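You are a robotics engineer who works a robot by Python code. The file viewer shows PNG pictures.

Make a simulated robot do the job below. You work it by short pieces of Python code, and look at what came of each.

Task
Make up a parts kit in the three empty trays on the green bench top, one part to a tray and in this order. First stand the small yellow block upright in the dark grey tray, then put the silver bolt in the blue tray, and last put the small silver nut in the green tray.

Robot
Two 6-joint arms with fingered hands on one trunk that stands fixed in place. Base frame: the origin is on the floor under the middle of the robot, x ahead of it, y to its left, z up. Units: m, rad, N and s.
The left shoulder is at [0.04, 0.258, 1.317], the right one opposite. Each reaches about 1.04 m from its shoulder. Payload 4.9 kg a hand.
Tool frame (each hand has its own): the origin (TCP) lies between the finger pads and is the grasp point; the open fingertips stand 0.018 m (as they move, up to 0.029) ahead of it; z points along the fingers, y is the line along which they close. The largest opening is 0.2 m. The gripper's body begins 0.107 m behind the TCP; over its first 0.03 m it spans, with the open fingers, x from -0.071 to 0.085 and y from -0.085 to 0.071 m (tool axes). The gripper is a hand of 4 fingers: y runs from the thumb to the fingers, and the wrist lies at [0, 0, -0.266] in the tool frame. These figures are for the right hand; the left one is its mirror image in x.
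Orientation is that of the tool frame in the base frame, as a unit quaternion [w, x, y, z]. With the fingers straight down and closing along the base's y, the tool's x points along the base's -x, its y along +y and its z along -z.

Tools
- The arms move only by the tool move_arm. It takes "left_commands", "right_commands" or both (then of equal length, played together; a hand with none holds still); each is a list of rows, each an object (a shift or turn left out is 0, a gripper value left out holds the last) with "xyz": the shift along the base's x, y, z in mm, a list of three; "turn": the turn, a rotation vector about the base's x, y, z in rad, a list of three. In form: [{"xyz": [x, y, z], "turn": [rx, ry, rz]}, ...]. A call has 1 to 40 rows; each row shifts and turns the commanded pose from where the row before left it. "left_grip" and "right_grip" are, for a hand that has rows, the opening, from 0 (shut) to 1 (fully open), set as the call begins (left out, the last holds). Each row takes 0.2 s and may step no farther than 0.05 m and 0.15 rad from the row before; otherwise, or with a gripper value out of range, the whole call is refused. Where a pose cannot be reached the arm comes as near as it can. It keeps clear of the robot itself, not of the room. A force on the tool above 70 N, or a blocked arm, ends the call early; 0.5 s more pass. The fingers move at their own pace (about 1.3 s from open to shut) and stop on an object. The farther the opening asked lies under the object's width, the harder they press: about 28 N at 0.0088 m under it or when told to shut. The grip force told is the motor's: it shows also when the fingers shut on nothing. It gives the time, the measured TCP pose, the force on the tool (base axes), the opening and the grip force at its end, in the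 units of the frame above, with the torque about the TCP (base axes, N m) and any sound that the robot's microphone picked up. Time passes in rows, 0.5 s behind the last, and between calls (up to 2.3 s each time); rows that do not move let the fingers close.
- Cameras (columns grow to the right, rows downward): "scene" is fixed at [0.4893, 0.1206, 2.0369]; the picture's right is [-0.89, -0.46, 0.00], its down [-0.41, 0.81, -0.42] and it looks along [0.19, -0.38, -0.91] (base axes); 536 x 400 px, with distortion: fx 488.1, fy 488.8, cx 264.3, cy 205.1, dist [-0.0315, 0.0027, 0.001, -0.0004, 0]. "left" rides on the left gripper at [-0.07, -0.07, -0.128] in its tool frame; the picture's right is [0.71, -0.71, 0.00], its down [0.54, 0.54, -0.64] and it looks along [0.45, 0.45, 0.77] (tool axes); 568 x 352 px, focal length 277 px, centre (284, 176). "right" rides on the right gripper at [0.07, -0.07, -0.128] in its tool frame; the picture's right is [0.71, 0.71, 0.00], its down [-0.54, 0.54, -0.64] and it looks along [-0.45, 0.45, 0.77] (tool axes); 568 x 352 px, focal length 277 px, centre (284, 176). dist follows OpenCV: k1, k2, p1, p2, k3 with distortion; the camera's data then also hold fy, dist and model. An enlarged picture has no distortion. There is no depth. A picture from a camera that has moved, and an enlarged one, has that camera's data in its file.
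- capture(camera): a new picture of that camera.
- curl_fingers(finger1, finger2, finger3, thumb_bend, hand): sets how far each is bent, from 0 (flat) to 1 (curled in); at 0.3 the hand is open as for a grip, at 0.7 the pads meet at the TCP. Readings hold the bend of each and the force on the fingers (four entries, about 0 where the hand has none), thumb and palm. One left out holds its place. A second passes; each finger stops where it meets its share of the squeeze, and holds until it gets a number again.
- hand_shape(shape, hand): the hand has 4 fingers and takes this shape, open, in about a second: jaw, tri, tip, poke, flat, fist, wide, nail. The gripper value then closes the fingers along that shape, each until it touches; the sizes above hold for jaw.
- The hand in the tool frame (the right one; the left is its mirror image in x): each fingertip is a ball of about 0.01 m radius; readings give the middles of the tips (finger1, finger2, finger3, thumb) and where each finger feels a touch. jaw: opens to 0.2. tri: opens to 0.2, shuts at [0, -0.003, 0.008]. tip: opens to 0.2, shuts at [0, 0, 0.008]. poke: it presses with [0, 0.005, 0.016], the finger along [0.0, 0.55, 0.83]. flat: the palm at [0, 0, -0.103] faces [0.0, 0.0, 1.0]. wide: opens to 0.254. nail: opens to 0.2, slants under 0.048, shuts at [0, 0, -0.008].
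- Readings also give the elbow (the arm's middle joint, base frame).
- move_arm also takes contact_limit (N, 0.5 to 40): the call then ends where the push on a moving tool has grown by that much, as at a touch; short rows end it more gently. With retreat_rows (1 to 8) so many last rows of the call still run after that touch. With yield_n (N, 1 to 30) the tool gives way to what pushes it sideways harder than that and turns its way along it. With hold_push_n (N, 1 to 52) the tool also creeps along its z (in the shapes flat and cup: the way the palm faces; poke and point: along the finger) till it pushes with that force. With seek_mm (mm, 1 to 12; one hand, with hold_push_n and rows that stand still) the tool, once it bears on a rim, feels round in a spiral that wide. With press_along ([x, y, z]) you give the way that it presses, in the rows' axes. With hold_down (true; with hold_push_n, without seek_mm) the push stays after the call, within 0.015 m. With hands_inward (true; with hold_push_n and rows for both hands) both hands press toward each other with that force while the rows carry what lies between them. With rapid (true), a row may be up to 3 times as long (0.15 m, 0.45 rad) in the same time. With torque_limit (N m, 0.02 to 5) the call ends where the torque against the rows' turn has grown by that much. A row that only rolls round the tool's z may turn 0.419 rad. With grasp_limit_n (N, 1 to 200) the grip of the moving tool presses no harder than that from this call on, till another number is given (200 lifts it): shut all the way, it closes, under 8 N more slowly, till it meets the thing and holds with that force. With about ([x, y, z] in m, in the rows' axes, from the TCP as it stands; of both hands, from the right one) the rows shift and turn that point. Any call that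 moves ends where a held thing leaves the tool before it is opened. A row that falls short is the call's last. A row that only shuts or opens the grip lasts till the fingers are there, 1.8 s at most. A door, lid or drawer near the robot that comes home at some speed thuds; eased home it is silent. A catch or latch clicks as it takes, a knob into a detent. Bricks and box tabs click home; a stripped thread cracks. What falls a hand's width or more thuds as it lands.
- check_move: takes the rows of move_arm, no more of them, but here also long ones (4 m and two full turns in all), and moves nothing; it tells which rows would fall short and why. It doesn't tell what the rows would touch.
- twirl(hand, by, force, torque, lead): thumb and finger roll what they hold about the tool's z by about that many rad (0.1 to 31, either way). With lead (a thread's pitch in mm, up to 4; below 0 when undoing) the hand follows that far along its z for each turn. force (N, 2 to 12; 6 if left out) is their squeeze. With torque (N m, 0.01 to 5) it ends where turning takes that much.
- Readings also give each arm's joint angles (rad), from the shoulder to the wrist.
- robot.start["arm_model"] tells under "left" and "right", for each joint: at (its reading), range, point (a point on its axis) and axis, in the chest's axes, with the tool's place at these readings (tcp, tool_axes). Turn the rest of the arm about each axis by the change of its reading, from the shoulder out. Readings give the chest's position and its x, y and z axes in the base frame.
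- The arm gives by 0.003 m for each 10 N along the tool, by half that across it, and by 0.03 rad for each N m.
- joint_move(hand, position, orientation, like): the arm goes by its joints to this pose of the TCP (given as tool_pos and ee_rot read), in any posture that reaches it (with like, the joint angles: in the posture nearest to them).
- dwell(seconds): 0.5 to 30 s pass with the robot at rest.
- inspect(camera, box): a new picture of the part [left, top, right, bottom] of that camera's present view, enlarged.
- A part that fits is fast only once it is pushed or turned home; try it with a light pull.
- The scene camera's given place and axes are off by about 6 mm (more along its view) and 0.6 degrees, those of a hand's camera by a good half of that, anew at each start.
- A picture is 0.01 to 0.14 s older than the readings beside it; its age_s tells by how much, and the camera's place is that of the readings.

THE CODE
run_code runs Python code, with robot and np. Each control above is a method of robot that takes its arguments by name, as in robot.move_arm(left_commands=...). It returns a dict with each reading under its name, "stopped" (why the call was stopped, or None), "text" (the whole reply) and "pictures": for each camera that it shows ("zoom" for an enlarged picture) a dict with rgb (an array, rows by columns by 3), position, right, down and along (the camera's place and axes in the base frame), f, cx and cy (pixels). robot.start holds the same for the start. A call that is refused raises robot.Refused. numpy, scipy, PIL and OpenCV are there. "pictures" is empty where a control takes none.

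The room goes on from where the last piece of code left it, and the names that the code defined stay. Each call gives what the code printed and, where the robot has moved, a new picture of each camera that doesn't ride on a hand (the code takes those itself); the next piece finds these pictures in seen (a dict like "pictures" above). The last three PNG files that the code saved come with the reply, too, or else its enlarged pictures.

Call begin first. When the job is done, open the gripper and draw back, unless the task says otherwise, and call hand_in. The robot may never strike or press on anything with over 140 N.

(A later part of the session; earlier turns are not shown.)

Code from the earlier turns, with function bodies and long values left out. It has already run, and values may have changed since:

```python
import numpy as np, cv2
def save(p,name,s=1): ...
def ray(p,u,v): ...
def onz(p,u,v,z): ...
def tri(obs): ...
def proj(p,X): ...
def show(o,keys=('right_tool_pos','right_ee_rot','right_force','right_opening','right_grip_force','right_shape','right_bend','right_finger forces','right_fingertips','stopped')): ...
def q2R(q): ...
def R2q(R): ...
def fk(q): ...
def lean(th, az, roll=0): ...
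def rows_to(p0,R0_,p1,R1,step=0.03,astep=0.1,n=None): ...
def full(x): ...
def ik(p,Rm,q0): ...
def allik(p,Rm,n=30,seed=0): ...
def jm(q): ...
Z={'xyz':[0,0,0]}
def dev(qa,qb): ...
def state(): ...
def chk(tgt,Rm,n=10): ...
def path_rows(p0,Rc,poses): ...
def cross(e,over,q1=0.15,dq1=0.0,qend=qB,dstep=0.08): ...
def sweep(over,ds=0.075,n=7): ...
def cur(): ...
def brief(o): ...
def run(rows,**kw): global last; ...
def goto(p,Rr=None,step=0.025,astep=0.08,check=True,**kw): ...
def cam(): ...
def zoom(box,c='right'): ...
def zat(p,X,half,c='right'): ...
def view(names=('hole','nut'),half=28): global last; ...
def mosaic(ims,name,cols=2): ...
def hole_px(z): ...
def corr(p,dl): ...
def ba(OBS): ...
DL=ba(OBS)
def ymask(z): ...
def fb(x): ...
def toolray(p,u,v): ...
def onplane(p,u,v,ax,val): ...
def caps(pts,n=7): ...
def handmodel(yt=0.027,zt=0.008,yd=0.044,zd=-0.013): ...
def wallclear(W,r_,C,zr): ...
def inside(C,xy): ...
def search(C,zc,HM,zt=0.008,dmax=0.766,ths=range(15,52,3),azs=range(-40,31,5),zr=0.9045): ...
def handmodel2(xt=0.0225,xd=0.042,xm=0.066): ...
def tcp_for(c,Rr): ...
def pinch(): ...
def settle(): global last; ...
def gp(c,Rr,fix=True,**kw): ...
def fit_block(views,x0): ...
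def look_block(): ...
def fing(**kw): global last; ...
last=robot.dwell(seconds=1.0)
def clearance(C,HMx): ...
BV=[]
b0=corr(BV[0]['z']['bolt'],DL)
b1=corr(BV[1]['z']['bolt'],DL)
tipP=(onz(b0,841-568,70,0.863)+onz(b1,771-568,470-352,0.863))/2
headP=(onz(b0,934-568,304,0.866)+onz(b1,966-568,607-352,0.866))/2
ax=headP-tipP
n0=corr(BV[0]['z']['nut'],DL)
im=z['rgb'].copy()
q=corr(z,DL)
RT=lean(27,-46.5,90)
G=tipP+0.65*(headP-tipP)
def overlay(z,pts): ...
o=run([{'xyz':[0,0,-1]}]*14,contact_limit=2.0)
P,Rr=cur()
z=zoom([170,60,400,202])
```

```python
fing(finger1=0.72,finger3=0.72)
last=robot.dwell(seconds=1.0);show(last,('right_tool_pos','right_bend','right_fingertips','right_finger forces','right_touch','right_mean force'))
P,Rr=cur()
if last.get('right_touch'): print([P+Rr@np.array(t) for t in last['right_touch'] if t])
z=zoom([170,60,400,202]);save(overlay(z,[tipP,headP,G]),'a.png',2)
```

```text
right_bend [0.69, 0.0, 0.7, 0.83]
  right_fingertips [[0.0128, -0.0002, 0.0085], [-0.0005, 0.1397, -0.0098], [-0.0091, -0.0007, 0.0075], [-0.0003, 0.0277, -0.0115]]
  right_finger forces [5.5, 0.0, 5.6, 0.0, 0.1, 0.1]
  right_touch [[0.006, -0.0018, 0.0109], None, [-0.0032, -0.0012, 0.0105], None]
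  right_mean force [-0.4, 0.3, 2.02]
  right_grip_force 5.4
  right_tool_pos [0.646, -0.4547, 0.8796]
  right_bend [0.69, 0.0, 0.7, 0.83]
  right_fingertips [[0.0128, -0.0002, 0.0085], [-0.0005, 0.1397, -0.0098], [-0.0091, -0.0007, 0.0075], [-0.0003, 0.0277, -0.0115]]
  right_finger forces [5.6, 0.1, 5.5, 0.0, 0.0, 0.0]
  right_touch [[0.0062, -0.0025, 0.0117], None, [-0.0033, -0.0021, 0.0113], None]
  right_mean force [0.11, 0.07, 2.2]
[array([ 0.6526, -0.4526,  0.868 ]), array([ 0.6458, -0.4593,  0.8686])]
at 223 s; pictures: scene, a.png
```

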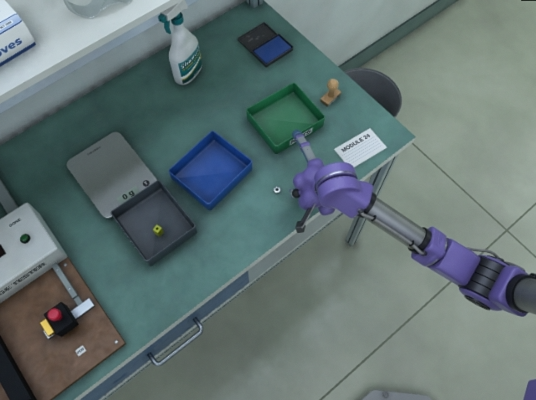

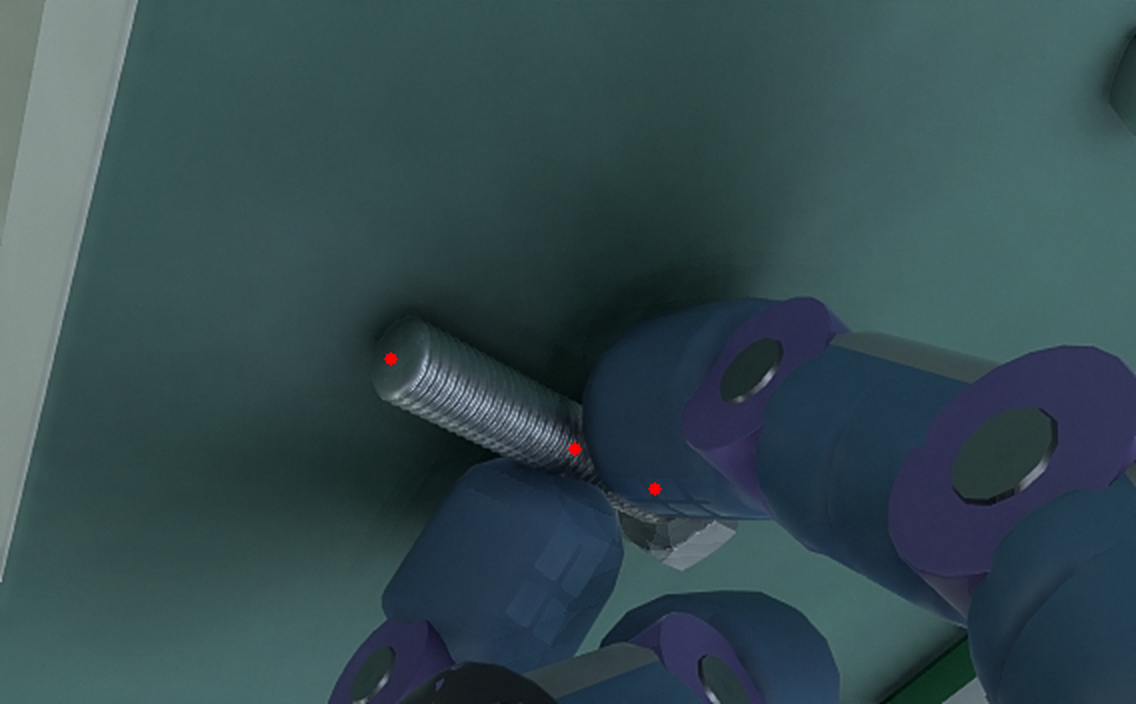

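```python
BOX2=[170,60,400,202];pre=zoom(BOX2)
run([{'xyz':[0,0,2]}]*4);last=robot.dwell(seconds=2.0)
show(last,('right_tool_pos','right_fingertips','right_finger forces','right_touch','right_mean force'))
a=zoom(BOX2)
last=robot.dwell(seconds=3.0);show(last,('right_fingertips','right_finger forces','right_touch','right_mean force'))
b=zoom(BOX2);mosaic([pre,a,b],'a.png')
```

```text
pos [0.6473, -0.4549, 0.8865] z [ 0.31  -0.328 -0.892] y [ 0.619 -0.643  0.452] F [-1.2, -1.2, -0.3] open 0.0185 gf 0.0 q [0.335, 0.3, 0.0, 1.656, 0.644, -2.033, 1.424] stop stopped in row 4 (right hand): the held thing left the tool; the commanded pose is now the measured one []
  right_tool_pos [0.6474, -0.4548, 0.8866]
  right_fingertips [[0.0064, -0.0005, 0.0059], [-0.0005, 0.1397, -0.0098], [-0.0073, -0.0007, 0.0058], [-0.0003, 0.0277, -0.0115]]
  right_finger forces [0.0, 0.0, 0.0, 0.1, 0.0, 0.0]
  right_touch None
  right_mean force [-0.29, -0.1, -0.03]
  right_fingertips [[0.0064, -0.0005, 0.0059], [-0.0005, 0.1397, -0.0098], [-0.0073, -0.0007, 0.0058], [-0.0003, 0.0277, -0.0115]]
  right_finger forces [0.0, 0.0, 0.0, 0.0, 0.0, 0.0]
  right_touch None
  right_mean force [-0.15, -0.02, 0.04]
at 229 s; pictures: scene, a.png
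```

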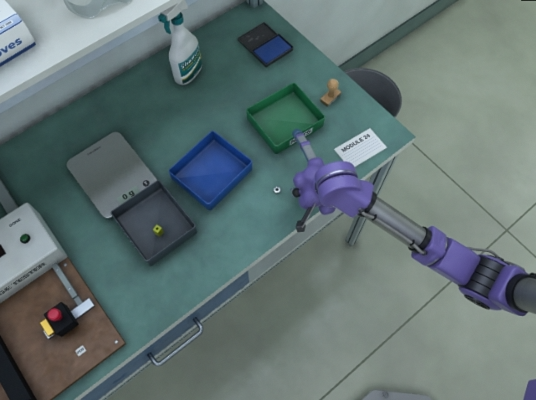

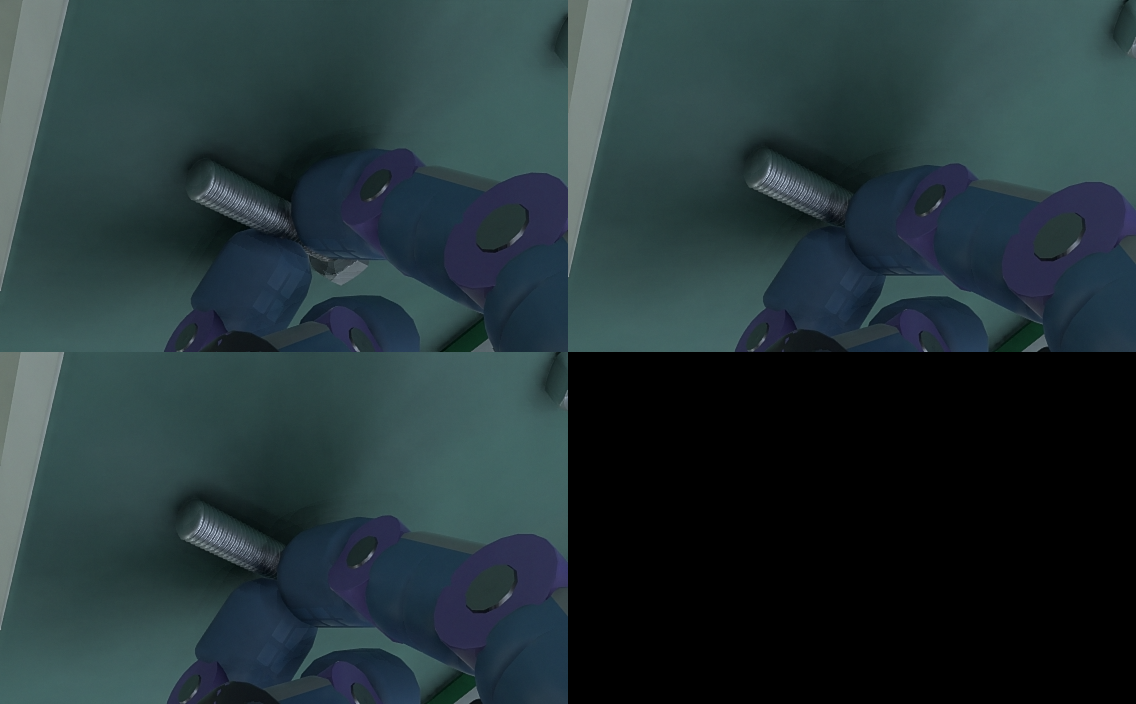

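```python
run([{'xyz':[0,0,10]}]*9)
fing(finger1=0.5,finger3=0.5)
gp((0.66,-0.45,1.02),lean(12,-46.5,0),fix=False,astep=0.1)
robot.hand_shape(shape='nail',hand='right');robot.dwell(seconds=1.5)
for g in (0.2,0.15,0.1,0.05):
    run([Z]*2,right_grip=g);settle();show(last,('right_opening','right_bend','right_fingertips'))
N1=zoom([142,88,426,264]);save(N1,'a.png',2);poseN1=cur()
o=robot.curl_fingers(finger1=1.0,hand='right');show(o,('right_bend','right_fingertips'))
for i in range(4):
    last=robot.dwell(seconds=1.0);show(last,('right_bend','right_fingertips','right_finger forces'))
N2=zoom([142,88,426,264]);save(N2,'b.png',2)
o=robot.curl_fingers(finger2=0.62,thumb_bend=0.62,hand='right');show(o,('right_bend','right_fingertips'));settle();show(last,('right_bend','right_fingertips'))
```

```text
pos [0.6465, -0.4554, 0.9776] z [ 0.311 -0.328 -0.892] y [ 0.62  -0.642  0.452] F [0.0, 0.4, 0.1] open 0.0186 gf 0.0 q [0.443, 0.333, 0.0, 1.747, 0.867, -2.344, 1.581] stop None []
  right_bend [0.62, 0.0, 0.62, 0.83]
  right_fingertips [[0.0308, 0.0003, 0.0065], [-0.0005, 0.1397, -0.0098], [-0.0304, 0.0004, 0.0069], [-0.0003, 0.0277, -0.0115]]
  right_finger forces [0.0, 0.0, 0.1, 0.0, 0.0, 0.1]
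  right_touch None
  right_mean force [-0.05, 0.26, 0.21]
  right_grip_force 0.1
Traceback (most recent call last):
  File "code58", line 4, in <module>
    gp((0.66,-0.45,1.02),lean(12,-46.5,0),fix=False,astep=0.1)
    ~~^^^^^^^^^^^^^^^^^^^^^^^^^^^^^^^^^^^^^^^^^^^^^^^^^^^^^^^^
  File "code38", line 10, in gp
    settle();o=goto(tcp_for(c,Rr),Rr,**kw)
               ~~~~^^^^^^^^^^^^^^^^^^^^^^^
  File "code25", line 17, in goto
    if 'every row' not in t: raise RuntimeError(t)
                             ^^^^^^^^^^^^^^^^^^^^^
RuntimeError: right hand would fall short: row 16 (row 16: joint 5 at its end (1 is at the shoulder); short by 0.004 m and 0.052 rad; no clear posture reaches the last pose from here; it does with the tool turned by [0.262, 0.0, 0.035] rad about the base axes)
at 234 s; pictures: scene
```

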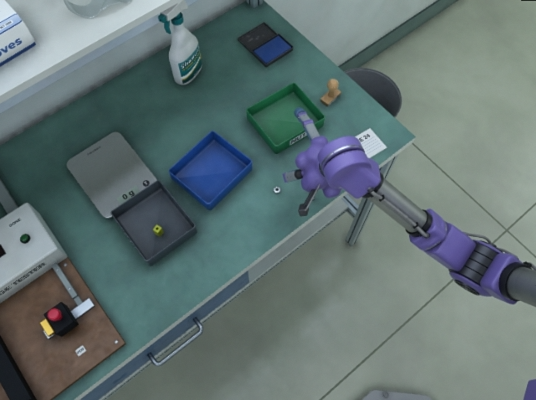

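```python
gp((0.69,-0.45,1.0),lean(18,-25,0),fix=False,astep=0.1)
robot.hand_shape(shape='nail',hand='right');robot.dwell(seconds=1.5)
for g in (0.2,0.15,0.1,0.05):
    run([Z]*2,right_grip=g);settle();show(last,('right_opening','right_bend','right_fingertips'))
N1=zoom([142,88,426,264]);save(N1,'a.png',2);poseN1=cur()
o=robot.curl_fingers(finger1=1.0,hand='right');show(o,('right_bend','right_fingertips'))
for i in range(4):
    last=robot.dwell(seconds=1.0);show(last,('right_bend','right_fingertips','right_finger forces'))
N2=zoom([142,88,426,264]);save(N2,'b.png',2)
o=robot.curl_fingers(finger2=0.62,thumb_bend=0.62,hand='right');show(o,('right_bend','right_fingertips'));settle();show(last,('right_bend','right_fingertips'))
```

```text
pos [0.6879, -0.4461, 1.0083] z [ 0.281 -0.129 -0.951] y [0.421 0.907 0.002] F [-0.2, 0.9, -0.9] open 0.0533 gf 0.1 q [0.63, 0.382, 0.0, 1.553, 1.175, -2.431, -0.271] stop None []
pinch [ 0.6907 -0.4474  0.9988]
pos [0.6877, -0.4462, 1.0081] z [ 0.281 -0.129 -0.951] y [0.421 0.907 0.002] F [0.5, 0.5, 0.1] open 0.0395 gf 0.0 q [0.628, 0.382, 0.0, 1.555, 1.176, -2.431, -0.272] stop None []
  right_opening 0.0397
  right_bend [0.0, 0.68, 0.0, 0.57]
  right_fingertips [[0.1457, 0.0001, -0.0134], [-0.0004, 0.0283, -0.0083], [-0.1463, 0.0006, -0.0129], [0.0005, -0.03, -0.008]]
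pos [0.6877, -0.4462, 1.0081] z [ 0.281 -0.129 -0.951] y [0.421 0.907 0.002] F [0.5, 0.4, 0.4] open 0.0286 gf 0.0 q [0.628, 0.382, 0.0, 1.555, 1.176, -2.431, -0.272] stop None []
  right_opening 0.0293
  right_bend [0.0, 0.7, 0.0, 0.59]
  right_fingertips [[0.1462, -0.0005, -0.0134], [0.0001, 0.0241, -0.0083], [-0.146, -0.0001, -0.0128], [0.0003, -0.0246, -0.0078]]
pos [0.6878, -0.4462, 1.0081] z [ 0.281 -0.129 -0.951] y [0.421 0.907 0.002] F [0.1, 0.5, -0.8] open 0.0191 gf 0.1 q [0.628, 0.382, 0.0, 1.555, 1.176, -2.431, -0.272] stop None []
  right_opening 0.0191
  right_bend [0.0, 0.72, 0.0, 0.61]
  right_fingertips [[0.1462, -0.0005, -0.0134], [0.0007, 0.0188, -0.0077], [-0.1457, 0.0, -0.0138], [-0.0002, -0.0202, -0.0084]]
pos [0.6878, -0.4462, 1.0081] z [ 0.281 -0.129 -0.951] y [0.421 0.907 0.002] F [-0.1, 0.4, 0.0] open 0.0104 gf 0.0 q [0.628, 0.382, 0.0, 1.555, 1.176, -2.431, -0.272] stop None []
  right_opening 0.01
  right_bend [0.0, 0.73, 0.0, 0.63]
  right_fingertips [[0.1455, 0.0, -0.0133], [0.0001, 0.0153, -0.0082], [-0.1456, 0.0, -0.0131], [-0.0005, -0.0138, -0.0073]]
  right_bend [0.24, 0.73, 0.0, 0.63]
  right_fingertips [[0.1206, -0.0006, 0.0037], [0.0001, 0.0153, -0.0082], [-0.1456, 0.0, -0.0131], [0.0005, -0.0152, -0.0089]]
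  right_bend [0.38, 0.73, 0.0, 0.63]
  right_fingertips [[0.0886, 0.0006, 0.0139], [0.0001, 0.0153, -0.0082], [-0.1456, 0.0, -0.0131], [0.0005, -0.0152, -0.0089]]
  right_finger forces [0.0, 0.1, 0.0, 0.1, 0.0, 0.0]
  right_bend [0.51, 0.73, 0.0, 0.63]
  right_fingertips [[0.055, 0.0005, 0.0141], [0.0001, 0.0153, -0.0082], [-0.1456, 0.0, -0.0131], [0.0005, -0.0152, -0.0089]]
  right_finger forces [0.1, 0.1, 0.0, 0.0, 0.1, 0.0]
  right_bend [0.65, 0.73, 0.0, 0.62]
  right_fingertips [[0.0242, 0.0001, 0.0062], [0.0001, 0.0153, -0.0082], [-0.1456, 0.0, -0.0131], [-0.0002, -0.0137, -0.0079]]
  right_finger forces [0.1, 0.0, 0.0, 0.0, 0.1, 0.0]
  right_bend [0.74, 0.73, 0.0, 0.61]
  right_fingertips [[0.0068, 0.0001, -0.0048], [-0.0007, 0.0148, -0.0081], [-0.1456, 0.0, -0.0131], [-0.0002, -0.0137, -0.0079]]
  right_finger forces [0.0, 0.0, 0.0, 0.0, 0.1, 0.0]
  right_bend [0.87, 0.67, 0.0, 0.62]
  right_fingertips [[-0.0165, 0.0, -0.0272], [0.0001, 0.0233, 0.0022], [-0.1456, 0.0, -0.0131], [0.0003, -0.0299, 0.0076]]
  right_bend [0.92, 0.64, 0.0, 0.62]
  right_fingertips [[-0.0243, -0.0003, -0.0387], [0.0006, 0.0258, 0.0047], [-0.1456, 0.0, -0.0131], [0.0003, -0.0299, 0.0076]]
at 259 s; pictures: scene, a.png, b.png
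```

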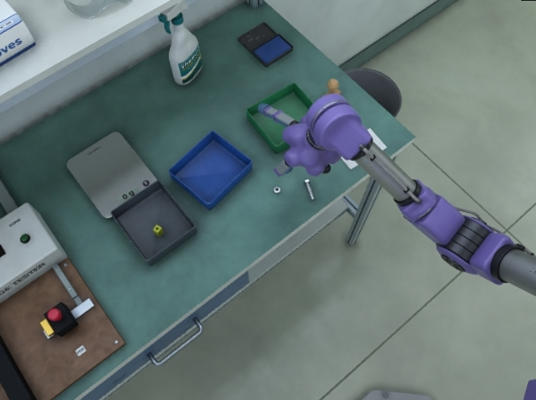

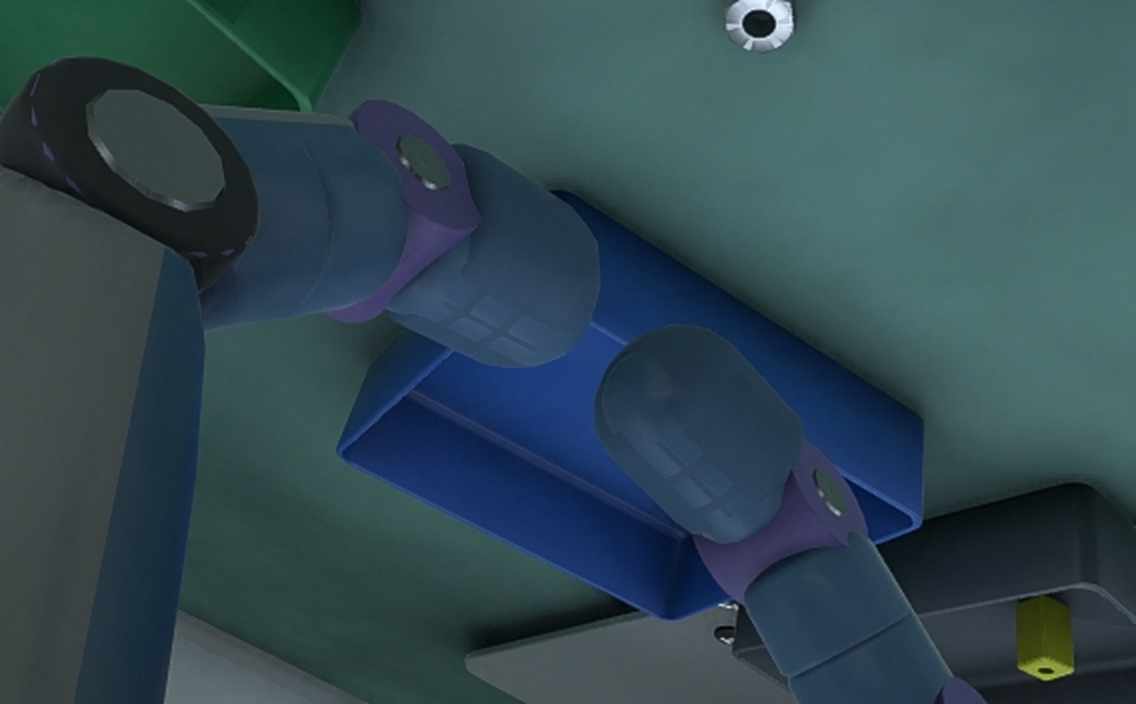

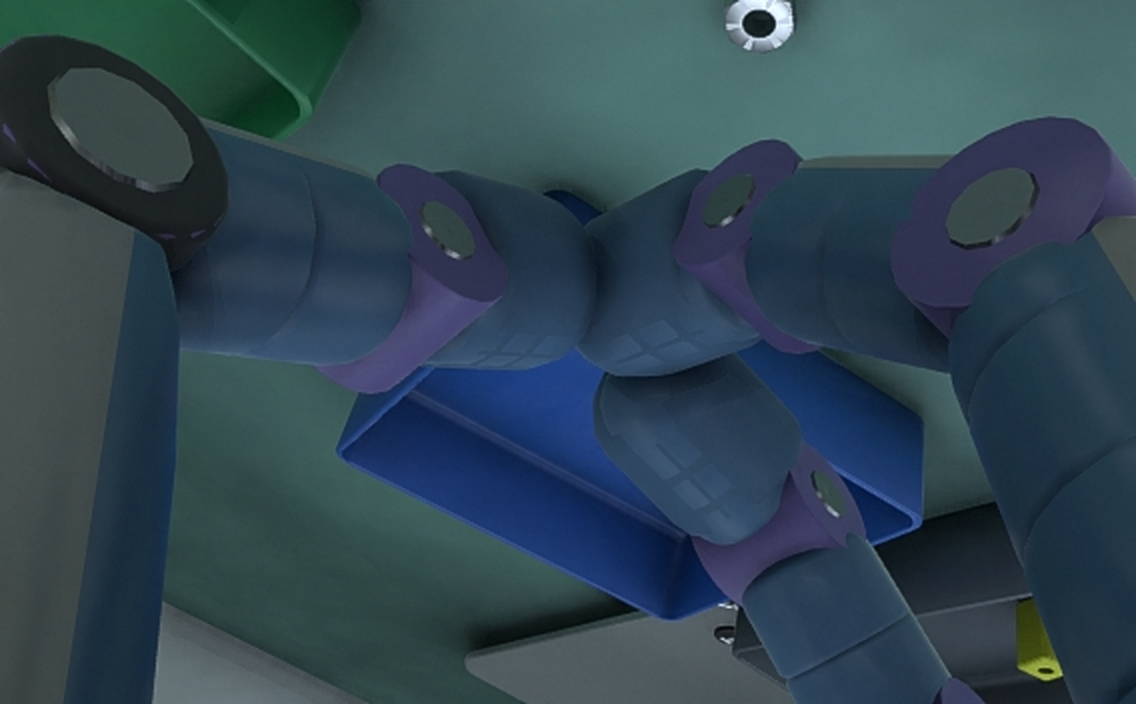

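```python
print('N1 thumb',onplane(N1,155/2,148/2,0,0.013),onplane(N1,423/2,161/2,0,0.012),'f2 distal',onplane(N1,830/2,490/2,0,0.012))
print('N2 thumb',onplane(N2,122/2,128/2,0,0.013),onplane(N2,448/2,229/2,0,0.012))
run([Z],grasp_limit_n=200)
robot.hand_shape(shape='nail',hand='right');robot.dwell(seconds=2)
run([Z]*2,right_grip=0.22);last=robot.dwell(seconds=3);show(last,('right_opening','right_bend','right_fingertips'))
A=zoom([142,88,426,264])
o=robot.curl_fingers(finger1=1.0,hand='right')
for i in range(4):
    last=robot.dwell(seconds=1.5);show(last,('right_bend','right_fingertips','right_finger forces'))
B=zoom([142,88,426,264])
run([Z],grasp_limit_n=12)
o=robot.curl_fingers(finger2=0.8,thumb_bend=0.8,hand='right');show(o,('right_bend','right_fingertips','right_finger forces'))
for i in range(3):
    last=robot.dwell(seconds=0.5);show(last,('right_bend','right_fingertips','right_finger forces'))
C=zoom([142,88,426,264]);mosaic([A,B,C],'a.png')
```

```text
N1 thumb [ 0.013  -0.0669 -0.0448] [ 0.012  -0.0398 -0.0127] f2 distal [ 0.012   0.0426 -0.0121]
N2 thumb [ 0.013  -0.07   -0.0452] [ 0.012  -0.0348 -0.0221]
pos [0.6877, -0.4462, 1.0081] z [ 0.281 -0.129 -0.951] y [0.421 0.907 0.002] F [-0.1, -0.9, -0.5] open 0.0594 gf 0.1 q [0.628, 0.382, 0.0, 1.555, 1.176, -2.431, -0.272] stop None []
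pos [0.6877, -0.4462, 1.0081] z [ 0.281 -0.129 -0.951] y [0.421 0.907 0.002] F [-0.2, -0.3, -1.1] open 0.0427 gf 0.0 q [0.628, 0.382, 0.0, 1.555, 1.176, -2.431, -0.272] stop None []
  right_opening 0.0433
  right_bend [0.0, 0.66, 0.0, 0.56]
  right_fingertips [[0.1459, 0.0007, -0.0141], [-0.0001, 0.0318, -0.0085], [-0.1459, -0.0001, -0.013], [-0.0006, -0.0326, -0.007]]
  right_bend [0.66, 0.66, 0.0, 0.53]
  right_fingertips [[0.0227, 0.0003, 0.0064], [-0.0001, 0.0318, -0.0085], [-0.1459, -0.0001, -0.013], [-0.0006, -0.0326, -0.007]]
  right_finger forces [0.0, 0.0, 0.0, 0.0, 0.1, 0.1]
  right_bend [0.93, 0.66, 0.0, 0.53]
  right_fingertips [[-0.0274, 0.0003, -0.0404], [-0.0001, 0.0318, -0.0085], [-0.1459, -0.0001, -0.013], [-0.0006, -0.0326, -0.007]]
  right_finger forces [0.1, 0.0, 0.0, 0.1, 0.0, 0.0]
  right_bend [1.0, 0.66, 0.0, 0.55]
  right_fingertips [[-0.0261, 0.0, -0.0568], [-0.0001, 0.0318, -0.0085], [-0.1459, -0.0001, -0.013], [0.0001, -0.0327, -0.0085]]
  right_finger forces [0.0, 0.0, 0.0, 0.1, 0.0, 0.1]
  right_bend [1.0, 0.66, 0.0, 0.54]
  right_fingertips [[-0.0261, 0.0, -0.0568], [-0.0001, 0.0318, -0.0085], [-0.1459, -0.0001, -0.013], [0.0001, -0.0327, -0.0085]]
  right_finger forces [0.1, 0.1, 0.1, 0.0, 0.0, 0.0]
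pos [0.6878, -0.4462, 1.0081] z [ 0.281 -0.129 -0.951] y [0.421 0.907 0.002] F [-0.2, 0.2, -0.2] open 0.049 gf 0.1 q [0.628, 0.382, 0.0, 1.555, 1.176, -2.431, -0.272] stop None []
  right_bend [1.0, 0.7, 0.0, 0.64]
  right_fingertips [[-0.0261, 0.0, -0.0568], [0.0002, 0.0217, -0.0057], [-0.1459, -0.0001, -0.013], [0.0007, -0.0221, 0.0033]]
  right_finger forces [0.0, 0.0, 0.0, 0.0, 0.0, 0.0]
  right_bend [1.0, 0.71, 0.0, 0.67]
  right_fingertips [[-0.0261, 0.0, -0.0568], [-0.0003, 0.0175, -0.0041], [-0.1459, -0.0001, -0.013], [-0.0006, -0.015, 0.0051]]
  right_finger forces [0.0, 0.0, 0.1, 0.0, 0.0, 0.0]
  right_bend [1.0, 0.72, 0.0, 0.77]
  right_fingertips [[-0.0261, 0.0, -0.0568], [-0.0004, 0.0136, -0.0049], [-0.1459, -0.0001, -0.013], [0.0004, -0.0026, 0.0008]]
  right_finger forces [0.1, 0.0, 0.0, 0.1, 0.0, 0.0]
  right_bend [1.0, 0.71, 0.0, 0.74]
  right_fingertips [[-0.0261, 0.0, -0.0568], [-0.0005, 0.0152, -0.0023], [-0.1459, -0.0001, -0.013], [-0.0005, 0.0002, 0.0001]]
  right_finger forces [0.1, 0.0, 0.1, 0.0, 0.1, 0.0]
at 280 s; pictures: scene, a.png
```

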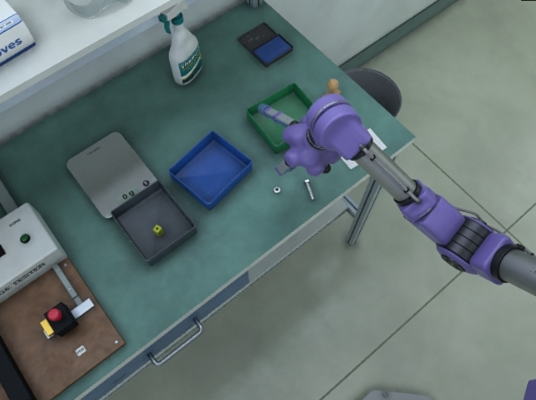

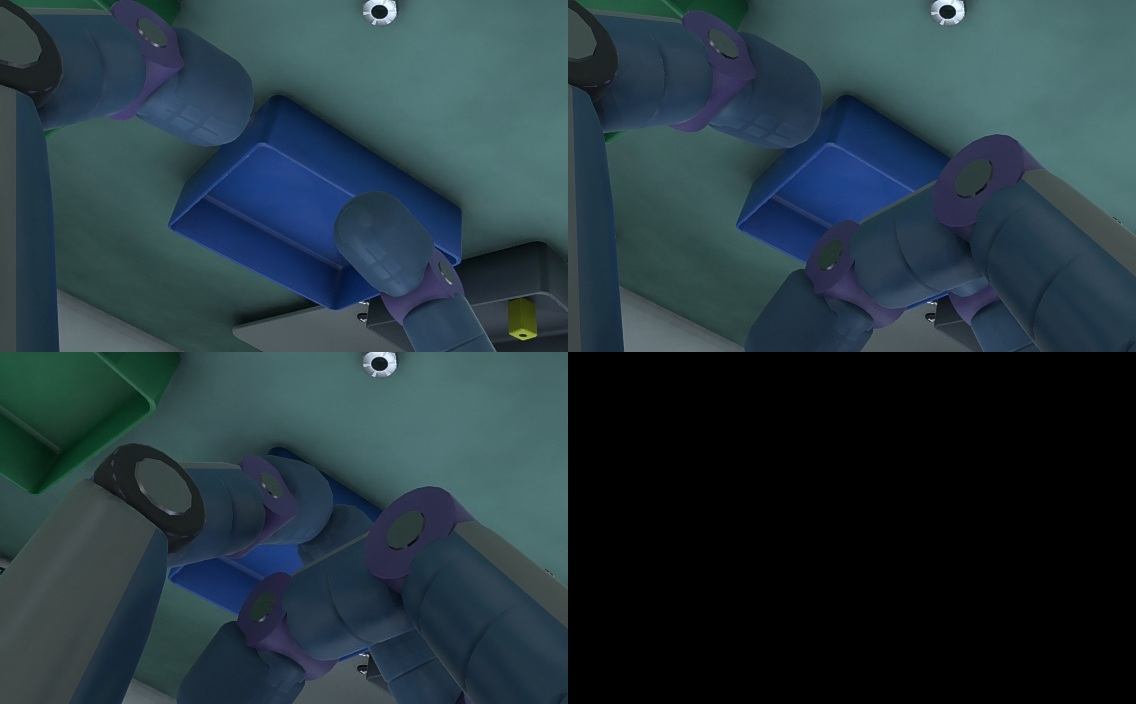

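```python
def thumb_across(b=0.64):
    global last
    run([Z],grasp_limit_n=200)
    robot.hand_shape(shape='jaw',hand='right');robot.dwell(seconds=2.5)
    robot.hand_shape(shape='flat',hand='right');robot.dwell(seconds=2.5)
    robot.curl_fingers(finger1=b,finger2=0.0,finger3=b,hand='right');last=robot.dwell(seconds=3);show(last,('right_bend','right_fingertips'))
thumb_across()
RT=lean(22,-46.5,90)
gp((0.66,-0.46,0.96),lean(25,-40,90),fix=False,astep=0.1)
gp((G[0],G[1],0.89),RT,step=0.012)
z=zoom(BOX2);save(overlay(z,[tipP,headP,G]),'a.png',2)
```

```text
pos [0.6877, -0.4462, 1.0081] z [ 0.281 -0.129 -0.951] y [0.421 0.907 0.002] F [0.4, -0.4, 0.3] open 0.0493 gf 0.0 q [0.628, 0.382, 0.0, 1.555, 1.176, -2.431, -0.272] stop None []
  right_bend [0.64, 0.03, 0.64, 0.8]
  right_fingertips [[0.0252, -0.0005, 0.0076], [-0.0001, 0.14, -0.0104], [-0.0251, 0.0004, 0.0081], [0.0, 0.0292, -0.0108]]
pos [0.6573, -0.4576, 0.9687] z [ 0.324 -0.269 -0.907] y [ 0.697 -0.581  0.421] F [-0.8, -0.8, -0.5] open 0.0279 gf 0.0 q [0.45, 0.372, 0.0, 1.705, 0.923, -2.274, 1.457] stop None []
pinch [ 0.6605 -0.4603  0.9596]
pos [0.6491, -0.4568, 0.8977] z [ 0.261 -0.268 -0.927] y [ 0.638 -0.673  0.374] F [-0.4, -0.2, 0.5] open 0.0278 gf 0.1 q [0.393, 0.333, 0.0, 1.616, 0.806, -2.15, 1.492] stop None []
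pos [0.6485, -0.4563, 0.9007] z [ 0.252 -0.276 -0.927] y [ 0.633 -0.677  0.374] F [0.1, -0.2, 0.0] open 0.0278 gf 0.0 q [0.4, 0.326, 0.0, 1.618, 0.805, -2.171, 1.506] stop None []
pos [0.6476, -0.4552, 0.8989] z [ 0.255 -0.272 -0.928] y [ 0.641 -0.671  0.373] F [0.7, 0.1, 0.5] open 0.0278 gf 0.0 q [0.396, 0.328, 0.0, 1.618, 0.806, -2.164, 1.494] stop None []
pinch [ 0.65   -0.4579  0.8896]
at 301 s; pictures: scene, a.png
```

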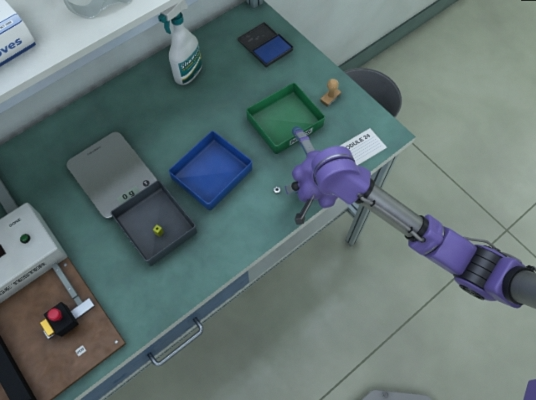

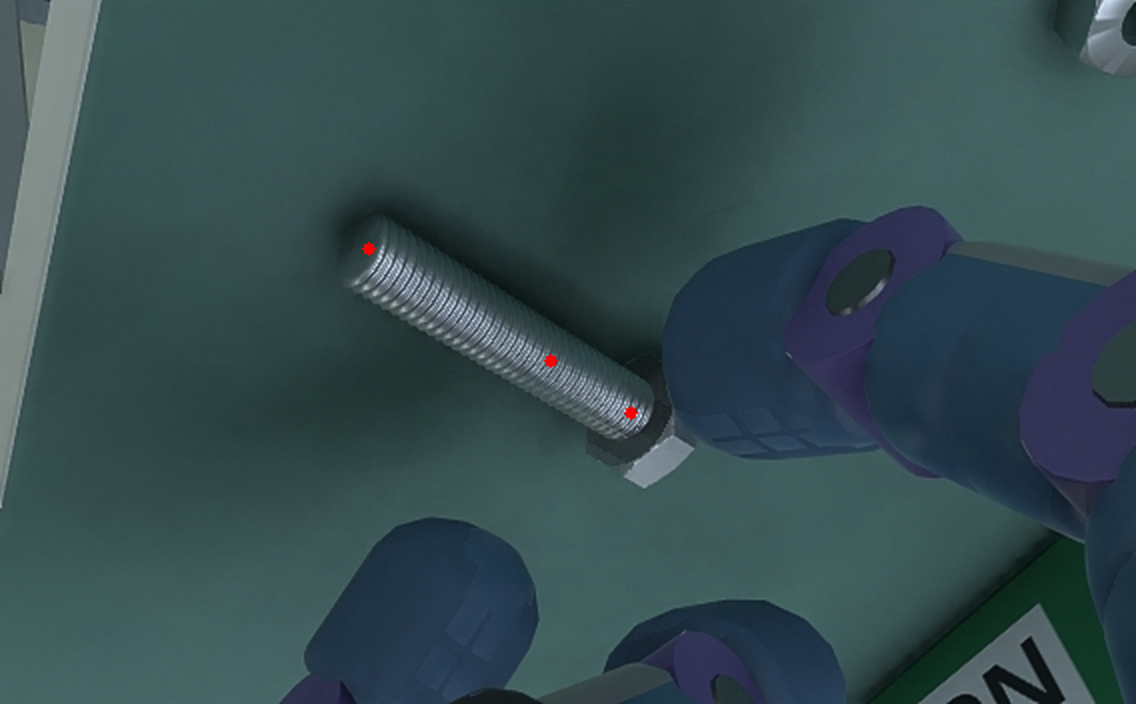

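```python
fing(finger1=0.66,finger3=0.66)
run([{'xyz':[0.3,-0.2,-3]}]*4,contact_limit=3)
o=run([{'xyz':[0,0,-1]}]*14,contact_limit=2.0);settle();print(pinch())
def touches():
    P,Rr=cur()
    show(last,('right_tool_pos','right_bend','right_fingertips','right_finger forces','right_touch','right_mean force'))
    if last.get('right_touch'): print('  base touch',[P+Rr@np.array(t) for t in last['right_touch'] if t])
touches()
run([Z],grasp_limit_n=6)
robot.curl_fingers(finger1=0.72,finger3=0.72,hand='right');last=robot.dwell(seconds=2);touches()
pre=zoom(BOX2);save(pre,'a.png',2)
```

```text
right_bend [0.66, 0.03, 0.66, 0.8]
  right_fingertips [[0.0201, -0.0001, 0.0086], [-0.0001, 0.14, -0.0104], [-0.0203, -0.0003, 0.0083], [0.0, 0.0292, -0.0108]]
  right_finger forces [0.1, 0.0, 0.0, 0.1, 0.0, 0.0]
  right_touch None
  right_mean force [-0.02, 0.14, -0.12]
  right_grip_force 0.1
pos [0.6479, -0.4578, 0.8878] z [ 0.255 -0.273 -0.928] y [ 0.639 -0.672  0.373] F [0.2, -0.4, -0.7] open 0.0251 gf 0.0 q [0.387, 0.326, 0.0, 1.599, 0.778, -2.122, 1.471] stop None []
pos [0.6487, -0.4554, 0.8806] z [ 0.255 -0.273 -0.928] y [ 0.639 -0.672  0.373] F [0.5, -0.7, 2.9] open 0.026 gf 0.8 q [0.384, 0.319, 0.0, 1.588, 0.759, -2.1, 1.459] stop stopped in row 9 (right hand): the force on the tool changed by as much as was asked; the commanded pose now lies on the row's line, as far along as the tool got []
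[ 0.6513 -0.4579  0.8711]
  right_tool_pos [0.6487, -0.4552, 0.8804]
  right_bend [0.66, 0.03, 0.66, 0.8]
  right_fingertips [[0.0198, 0.0017, 0.0087], [-0.0001, 0.14, -0.0104], [-0.0204, -0.0006, 0.0073], [0.0, 0.0292, -0.0108]]
  right_finger forces [1.1, 0.0, 0.3, 0.0, 0.1, 0.0]
  right_touch [[0.0182, -0.0045, 0.0203], None, [-0.0181, -0.0057, 0.0197], None]
  right_mean force [-0.12, -0.12, 1.04]
  base touch [array([ 0.6642, -0.4452,  0.8598]), array([ 0.637 , -0.4692,  0.8601])]
pos [0.649, -0.4553, 0.8805] z [ 0.256 -0.272 -0.928] y [ 0.639 -0.673  0.374] F [0.6, -0.1, 1.2] open 0.0255 gf 0.2 q [0.384, 0.319, 0.0, 1.588, 0.759, -2.098, 1.459] stop None []
  right_tool_pos [0.6487, -0.4554, 0.8803]
  right_bend [0.67, 0.03, 0.68, 0.8]
  right_fingertips [[0.0168, 0.0, 0.0081], [-0.0001, 0.14, -0.0104], [-0.0159, 0.0003, 0.0081], [0.0, 0.0292, -0.0108]]
  right_finger forces [0.1, 0.0, 0.9, 0.0, 0.1, 0.1]
  right_touch [None, None, [-0.0139, -0.0065, 0.0199], None]
  right_mean force [-0.21, -0.12, 1.2]
  base touch [array([ 0.6395, -0.466 ,  0.8595])]
at 311 s; pictures: scene, a.png
```

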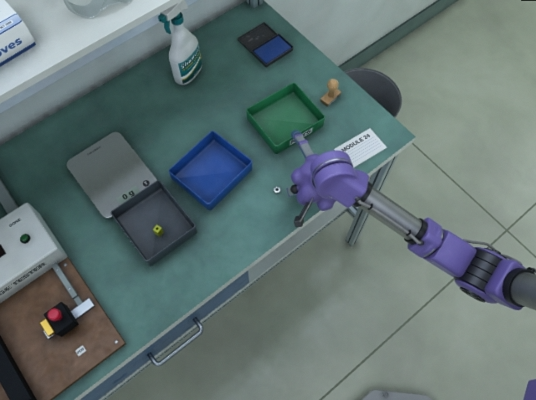

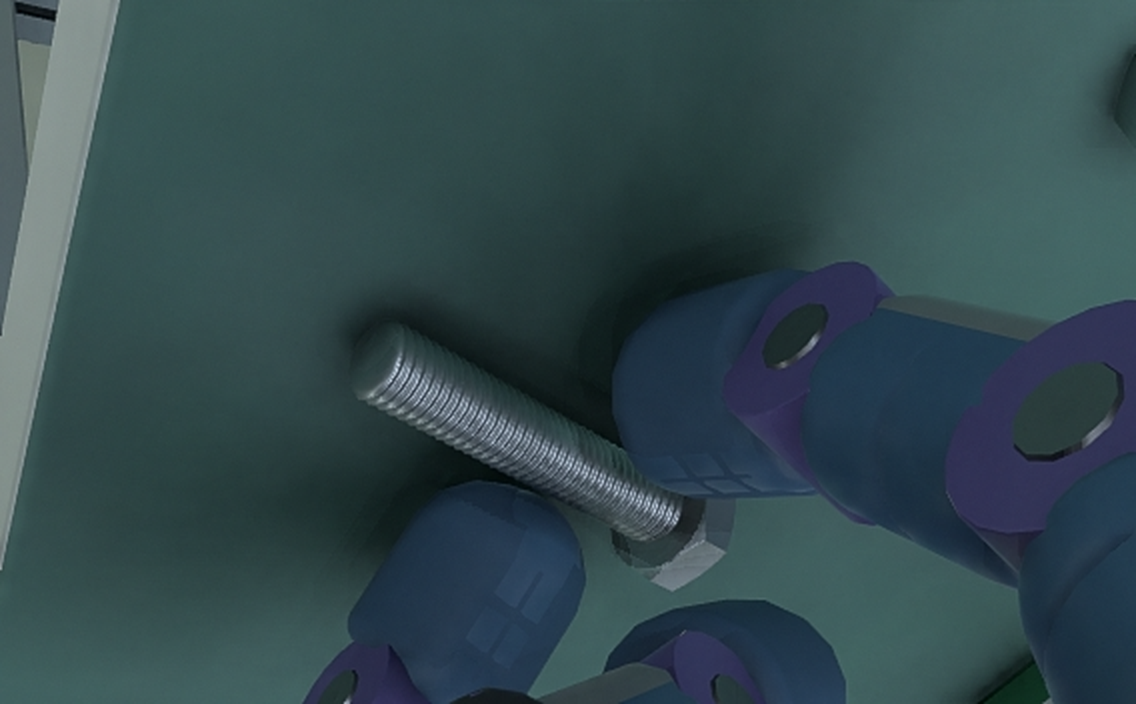

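```python
for i in range(3):
    last=robot.dwell(seconds=2);touches()
```

```text
right_tool_pos [0.6487, -0.4555, 0.8803]
  right_bend [0.67, 0.03, 0.68, 0.8]
  right_fingertips [[0.0168, 0.0, 0.0081], [-0.0001, 0.14, -0.0104], [-0.0159, 0.0003, 0.0081], [0.0, 0.0292, -0.0108]]
  right_finger forces [0.1, 0.0, 1.0, 0.1, 0.1, 0.0]
  right_touch [None, None, [-0.0138, -0.006, 0.0189], None]
  right_mean force [-0.05, -0.17, 0.86]
  base touch [array([ 0.6397, -0.4661,  0.8606])]
  right_tool_pos [0.6487, -0.4555, 0.8803]
  right_bend [0.67, 0.03, 0.68, 0.8]
  right_fingertips [[0.0168, 0.0, 0.0081], [-0.0001, 0.14, -0.0104], [-0.0159, 0.0003, 0.0081], [0.0, 0.0292, -0.0108]]
  right_finger forces [0.1, 0.0, 0.9, 0.1, 0.0, 0.0]
  right_touch [None, None, [-0.0139, -0.0062, 0.0189], None]
  right_mean force [0.03, -0.38, 1.03]
  base touch [array([ 0.6395, -0.466 ,  0.8605])]
  right_tool_pos [0.6487, -0.4555, 0.8803]
  right_bend [0.67, 0.03, 0.68, 0.8]
  right_fingertips [[0.0168, 0.0, 0.0081], [-0.0001, 0.14, -0.0104], [-0.0159, 0.0003, 0.0081], [0.0, 0.0292, -0.0108]]
  right_finger forces [0.0, 0.1, 0.9, 0.0, 0.0, 0.1]
  right_touch [None, None, [-0.0141, -0.006, 0.019], None]
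  right_mean force [-0.13, -0.31, 1.03]
  base touch [array([ 0.6395, -0.4663,  0.8605])]
at 317 s; pictures: scene
```

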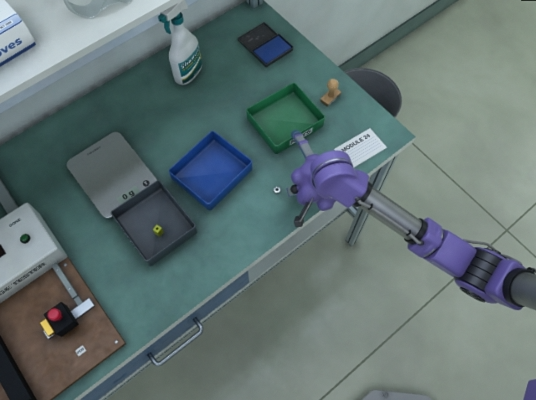

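```python
run([Z],grasp_limit_n=9)
robot.curl_fingers(finger1=0.72,finger3=0.72,hand='right');last=robot.dwell(seconds=2);touches()
pre=zoom(BOX2);save(pre,'a.png',2)
```

```text
pos [0.6487, -0.4555, 0.8803] z [ 0.255 -0.273 -0.928] y [ 0.639 -0.672  0.373] F [0.9, 0.5, 0.5] open 0.0237 gf 0.9 q [0.384, 0.319, 0.0, 1.588, 0.757, -2.1, 1.457] stop None []
  right_tool_pos [0.6489, -0.455, 0.8811]
  right_bend [0.71, 0.03, 0.68, 0.8]
  right_fingertips [[0.0075, 0.0002, 0.006], [-0.0001, 0.14, -0.0104], [-0.0136, -0.0004, 0.0092], [0.0, 0.0292, -0.0108]]
  right_finger forces [3.3, 0.0, 3.3, 0.0, 0.1, 0.0]
  right_touch [[0.0018, -0.001, 0.0126], None, [-0.0089, -0.0019, 0.0148], None]
  right_mean force [0.35, 0.83, 2.81]
  base touch [array([ 0.6528, -0.4565,  0.869 ]), array([ 0.645 , -0.4639,  0.8667])]
at 321 s; pictures: scene, a.png
```

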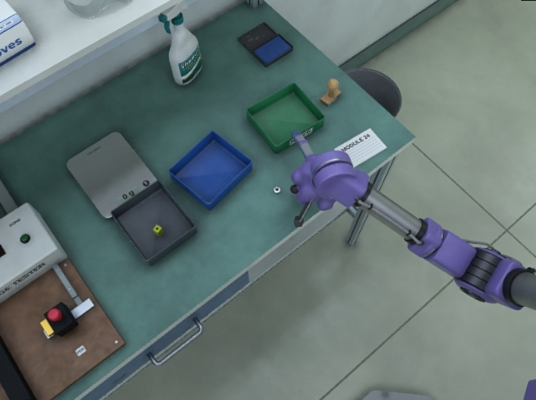

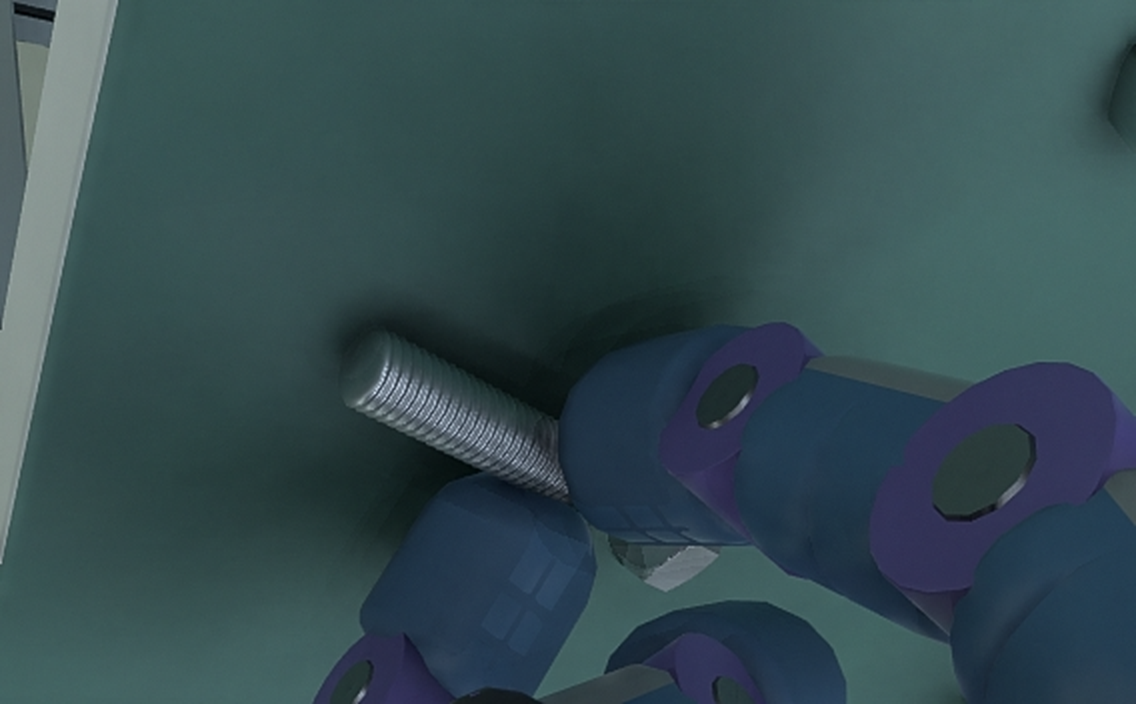

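```python
run([Z],grasp_limit_n=200)
fing(finger1=0.63,finger3=0.63)
run([{'xyz':[0,0,8]}]*9)
gp((0.69,-0.45,1.0),lean(18,-25,0),fix=False,astep=0.1)
def nail_tucked(g=0.16):
    global last
    run([Z],grasp_limit_n=200)
    robot.hand_shape(shape='nail',hand='right');robot.dwell(seconds=2)
    run([Z]*2,right_grip=g);last=robot.dwell(seconds=2);show(last,('right_opening','right_bend','right_fingertips'))
    robot.curl_fingers(finger1=1.0,hand='right');last=robot.dwell(seconds=4.5);show(last,('right_bend','right_fingertips','right_finger forces'))
nail_tucked(0.17)
A=zoom([142,88,426,264])
run([Z],grasp_limit_n=10)
o=robot.curl_fingers(finger2=0.95,hand='right');show(o,('right_bend','right_fingertips','right_finger forces'))
for i in range(8):
    last=robot.dwell(seconds=0.5);print(last['right_bend'],last['right_fingertips'][1],last['right_fingertips'][3],last['right_finger forces'])
C=zoom([142,88,426,264]);mosaic([A,C],'a.png')
```

```text
pos [0.6483, -0.4553, 0.8814] z [ 0.255 -0.272 -0.928] y [ 0.641 -0.671  0.373] F [0.8, 0.8, 3.2] open 0.0174 gf 4.4 q [0.384, 0.319, 0.0, 1.59, 0.759, -2.101, 1.459] stop None []
  right_bend [0.64, 0.03, 0.62, 0.8]
  right_fingertips [[0.0246, 0.0003, 0.0068], [-0.0001, 0.14, -0.0104], [-0.0276, -0.0013, 0.0083], [0.0, 0.0292, -0.0108]]
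  right_finger forces [0.0, 0.0, 4.4, 0.0, 0.1, 0.1]
  right_touch [None, None, [-0.0278, -0.0067, 0.0214], None]
  right_mean force [-0.19, 0.01, 2.38]
  right_grip_force 2.5
pos [0.6479, -0.4569, 0.9517] z [ 0.253 -0.273 -0.928] y [ 0.64  -0.672  0.372] F [-0.5, 0.6, -0.7] open 0.0285 gf 0.0 q [0.459, 0.351, 0.0, 1.665, 0.944, -2.346, 1.599] stop None []
pos [0.6891, -0.4486, 1.0089] z [ 0.275 -0.129 -0.953] y [ 0.419  0.908 -0.002] F [-0.3, 0.0, 0.8] open 0.0285 gf 0.1 q [0.639, 0.384, 0.0, 1.543, 1.182, -2.436, -0.274] stop None []
pinch [ 0.6919 -0.4499  0.9994]
pos [0.6891, -0.4487, 1.0091] z [ 0.275 -0.129 -0.953] y [ 0.421  0.907 -0.002] F [0.5, -0.1, 0.7] open 0.0285 gf 0.1 q [0.639, 0.384, 0.0, 1.543, 1.182, -2.436, -0.272] stop None []
pos [0.6891, -0.4487, 1.009] z [ 0.275 -0.129 -0.953] y [ 0.421  0.907 -0.002] F [-0.2, 0.8, -0.7] open 0.0349 gf 0.1 q [0.639, 0.384, 0.0, 1.543, 1.18, -2.436, -0.272] stop None []
  right_opening 0.0349
  right_bend [0.0, 0.69, 0.0, 0.58]
  right_fingertips [[0.1464, -0.0004, -0.0125], [0.0002, 0.0268, -0.0078], [-0.1455, -0.0004, -0.0116], [0.0005, -0.0276, -0.0082]]
  right_bend [1.0, 0.69, 0.0, 0.57]
  right_fingertips [[-0.0254, 0.0, -0.0573], [0.0002, 0.0268, -0.0078], [-0.1455, -0.0004, -0.0116], [0.0005, -0.0276, -0.0082]]
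  right_finger forces [0.0, 0.1, 0.0, 0.0, 0.0, 0.1]
pos [0.6891, -0.4487, 1.009] z [ 0.275 -0.129 -0.953] y [ 0.421  0.907 -0.002] F [0.7, 0.9, -0.4] open 0.0466 gf 0.0 q [0.639, 0.384, 0.0, 1.543, 1.18, -2.436, -0.272] stop None []
  right_bend [1.0, 0.75, 0.0, 0.57]
  right_fingertips [[-0.0254, 0.0, -0.0573], [0.0, 0.0141, -0.0138], [-0.1455, -0.0004, -0.0116], [0.0005, -0.0276, -0.0082]]
  right_finger forces [0.0, 0.1, 0.1, 0.0, 0.0, 0.1]
[1.0, 0.78, 0.0, 0.56] [0.0005, 0.0075, -0.0172] [0.0005, -0.0276, -0.0082] [0.0, 0.0, 0.0, 0.0, 0.0, 0.0]
[1.0, 0.8, 0.0, 0.57] [0.0004, 0.0019, -0.0199] [0.0005, -0.0276, -0.0082] [0.0, 0.0, 0.0, 0.0, 0.0, 0.0]
[1.0, 0.83, 0.0, 0.57] [0.0006, -0.0031, -0.0232] [0.0005, -0.0276, -0.0082] [0.0, 0.1, 0.0, 0.0, 0.0, 0.0]
[1.0, 0.84, 0.0, 0.57] [-0.0003, -0.0053, -0.0246] [0.0005, -0.0276, -0.0082] [0.0, 0.0, 0.0, 0.1, 0.0, 0.0]
[1.0, 0.84, 0.0, 0.57] [0.0003, -0.0069, -0.026] [0.0005, -0.0276, -0.0082] [0.0, 0.0, 0.1, 0.0, 0.0, 0.0]
[1.0, 0.85, 0.0, 0.57] [0.0, -0.0089, -0.027] [0.0005, -0.0276, -0.0082] [0.0, 0.0, 0.1, 0.0, 0.0, 0.0]
[1.0, 0.86, 0.0, 0.57] [0.0007, -0.0093, -0.0281] [0.0005, -0.0276, -0.0082] [0.0, 0.0, 0.0, 0.1, 0.1, 0.0]
[1.0, 0.86, 0.0, 0.56] [0.0004, -0.0105, -0.0286] [0.0005, -0.0276, -0.0082] [0.0, 0.0, 0.1, 0.0, 0.1, 0.0]
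at 351 s; pictures: scene, a.png
```

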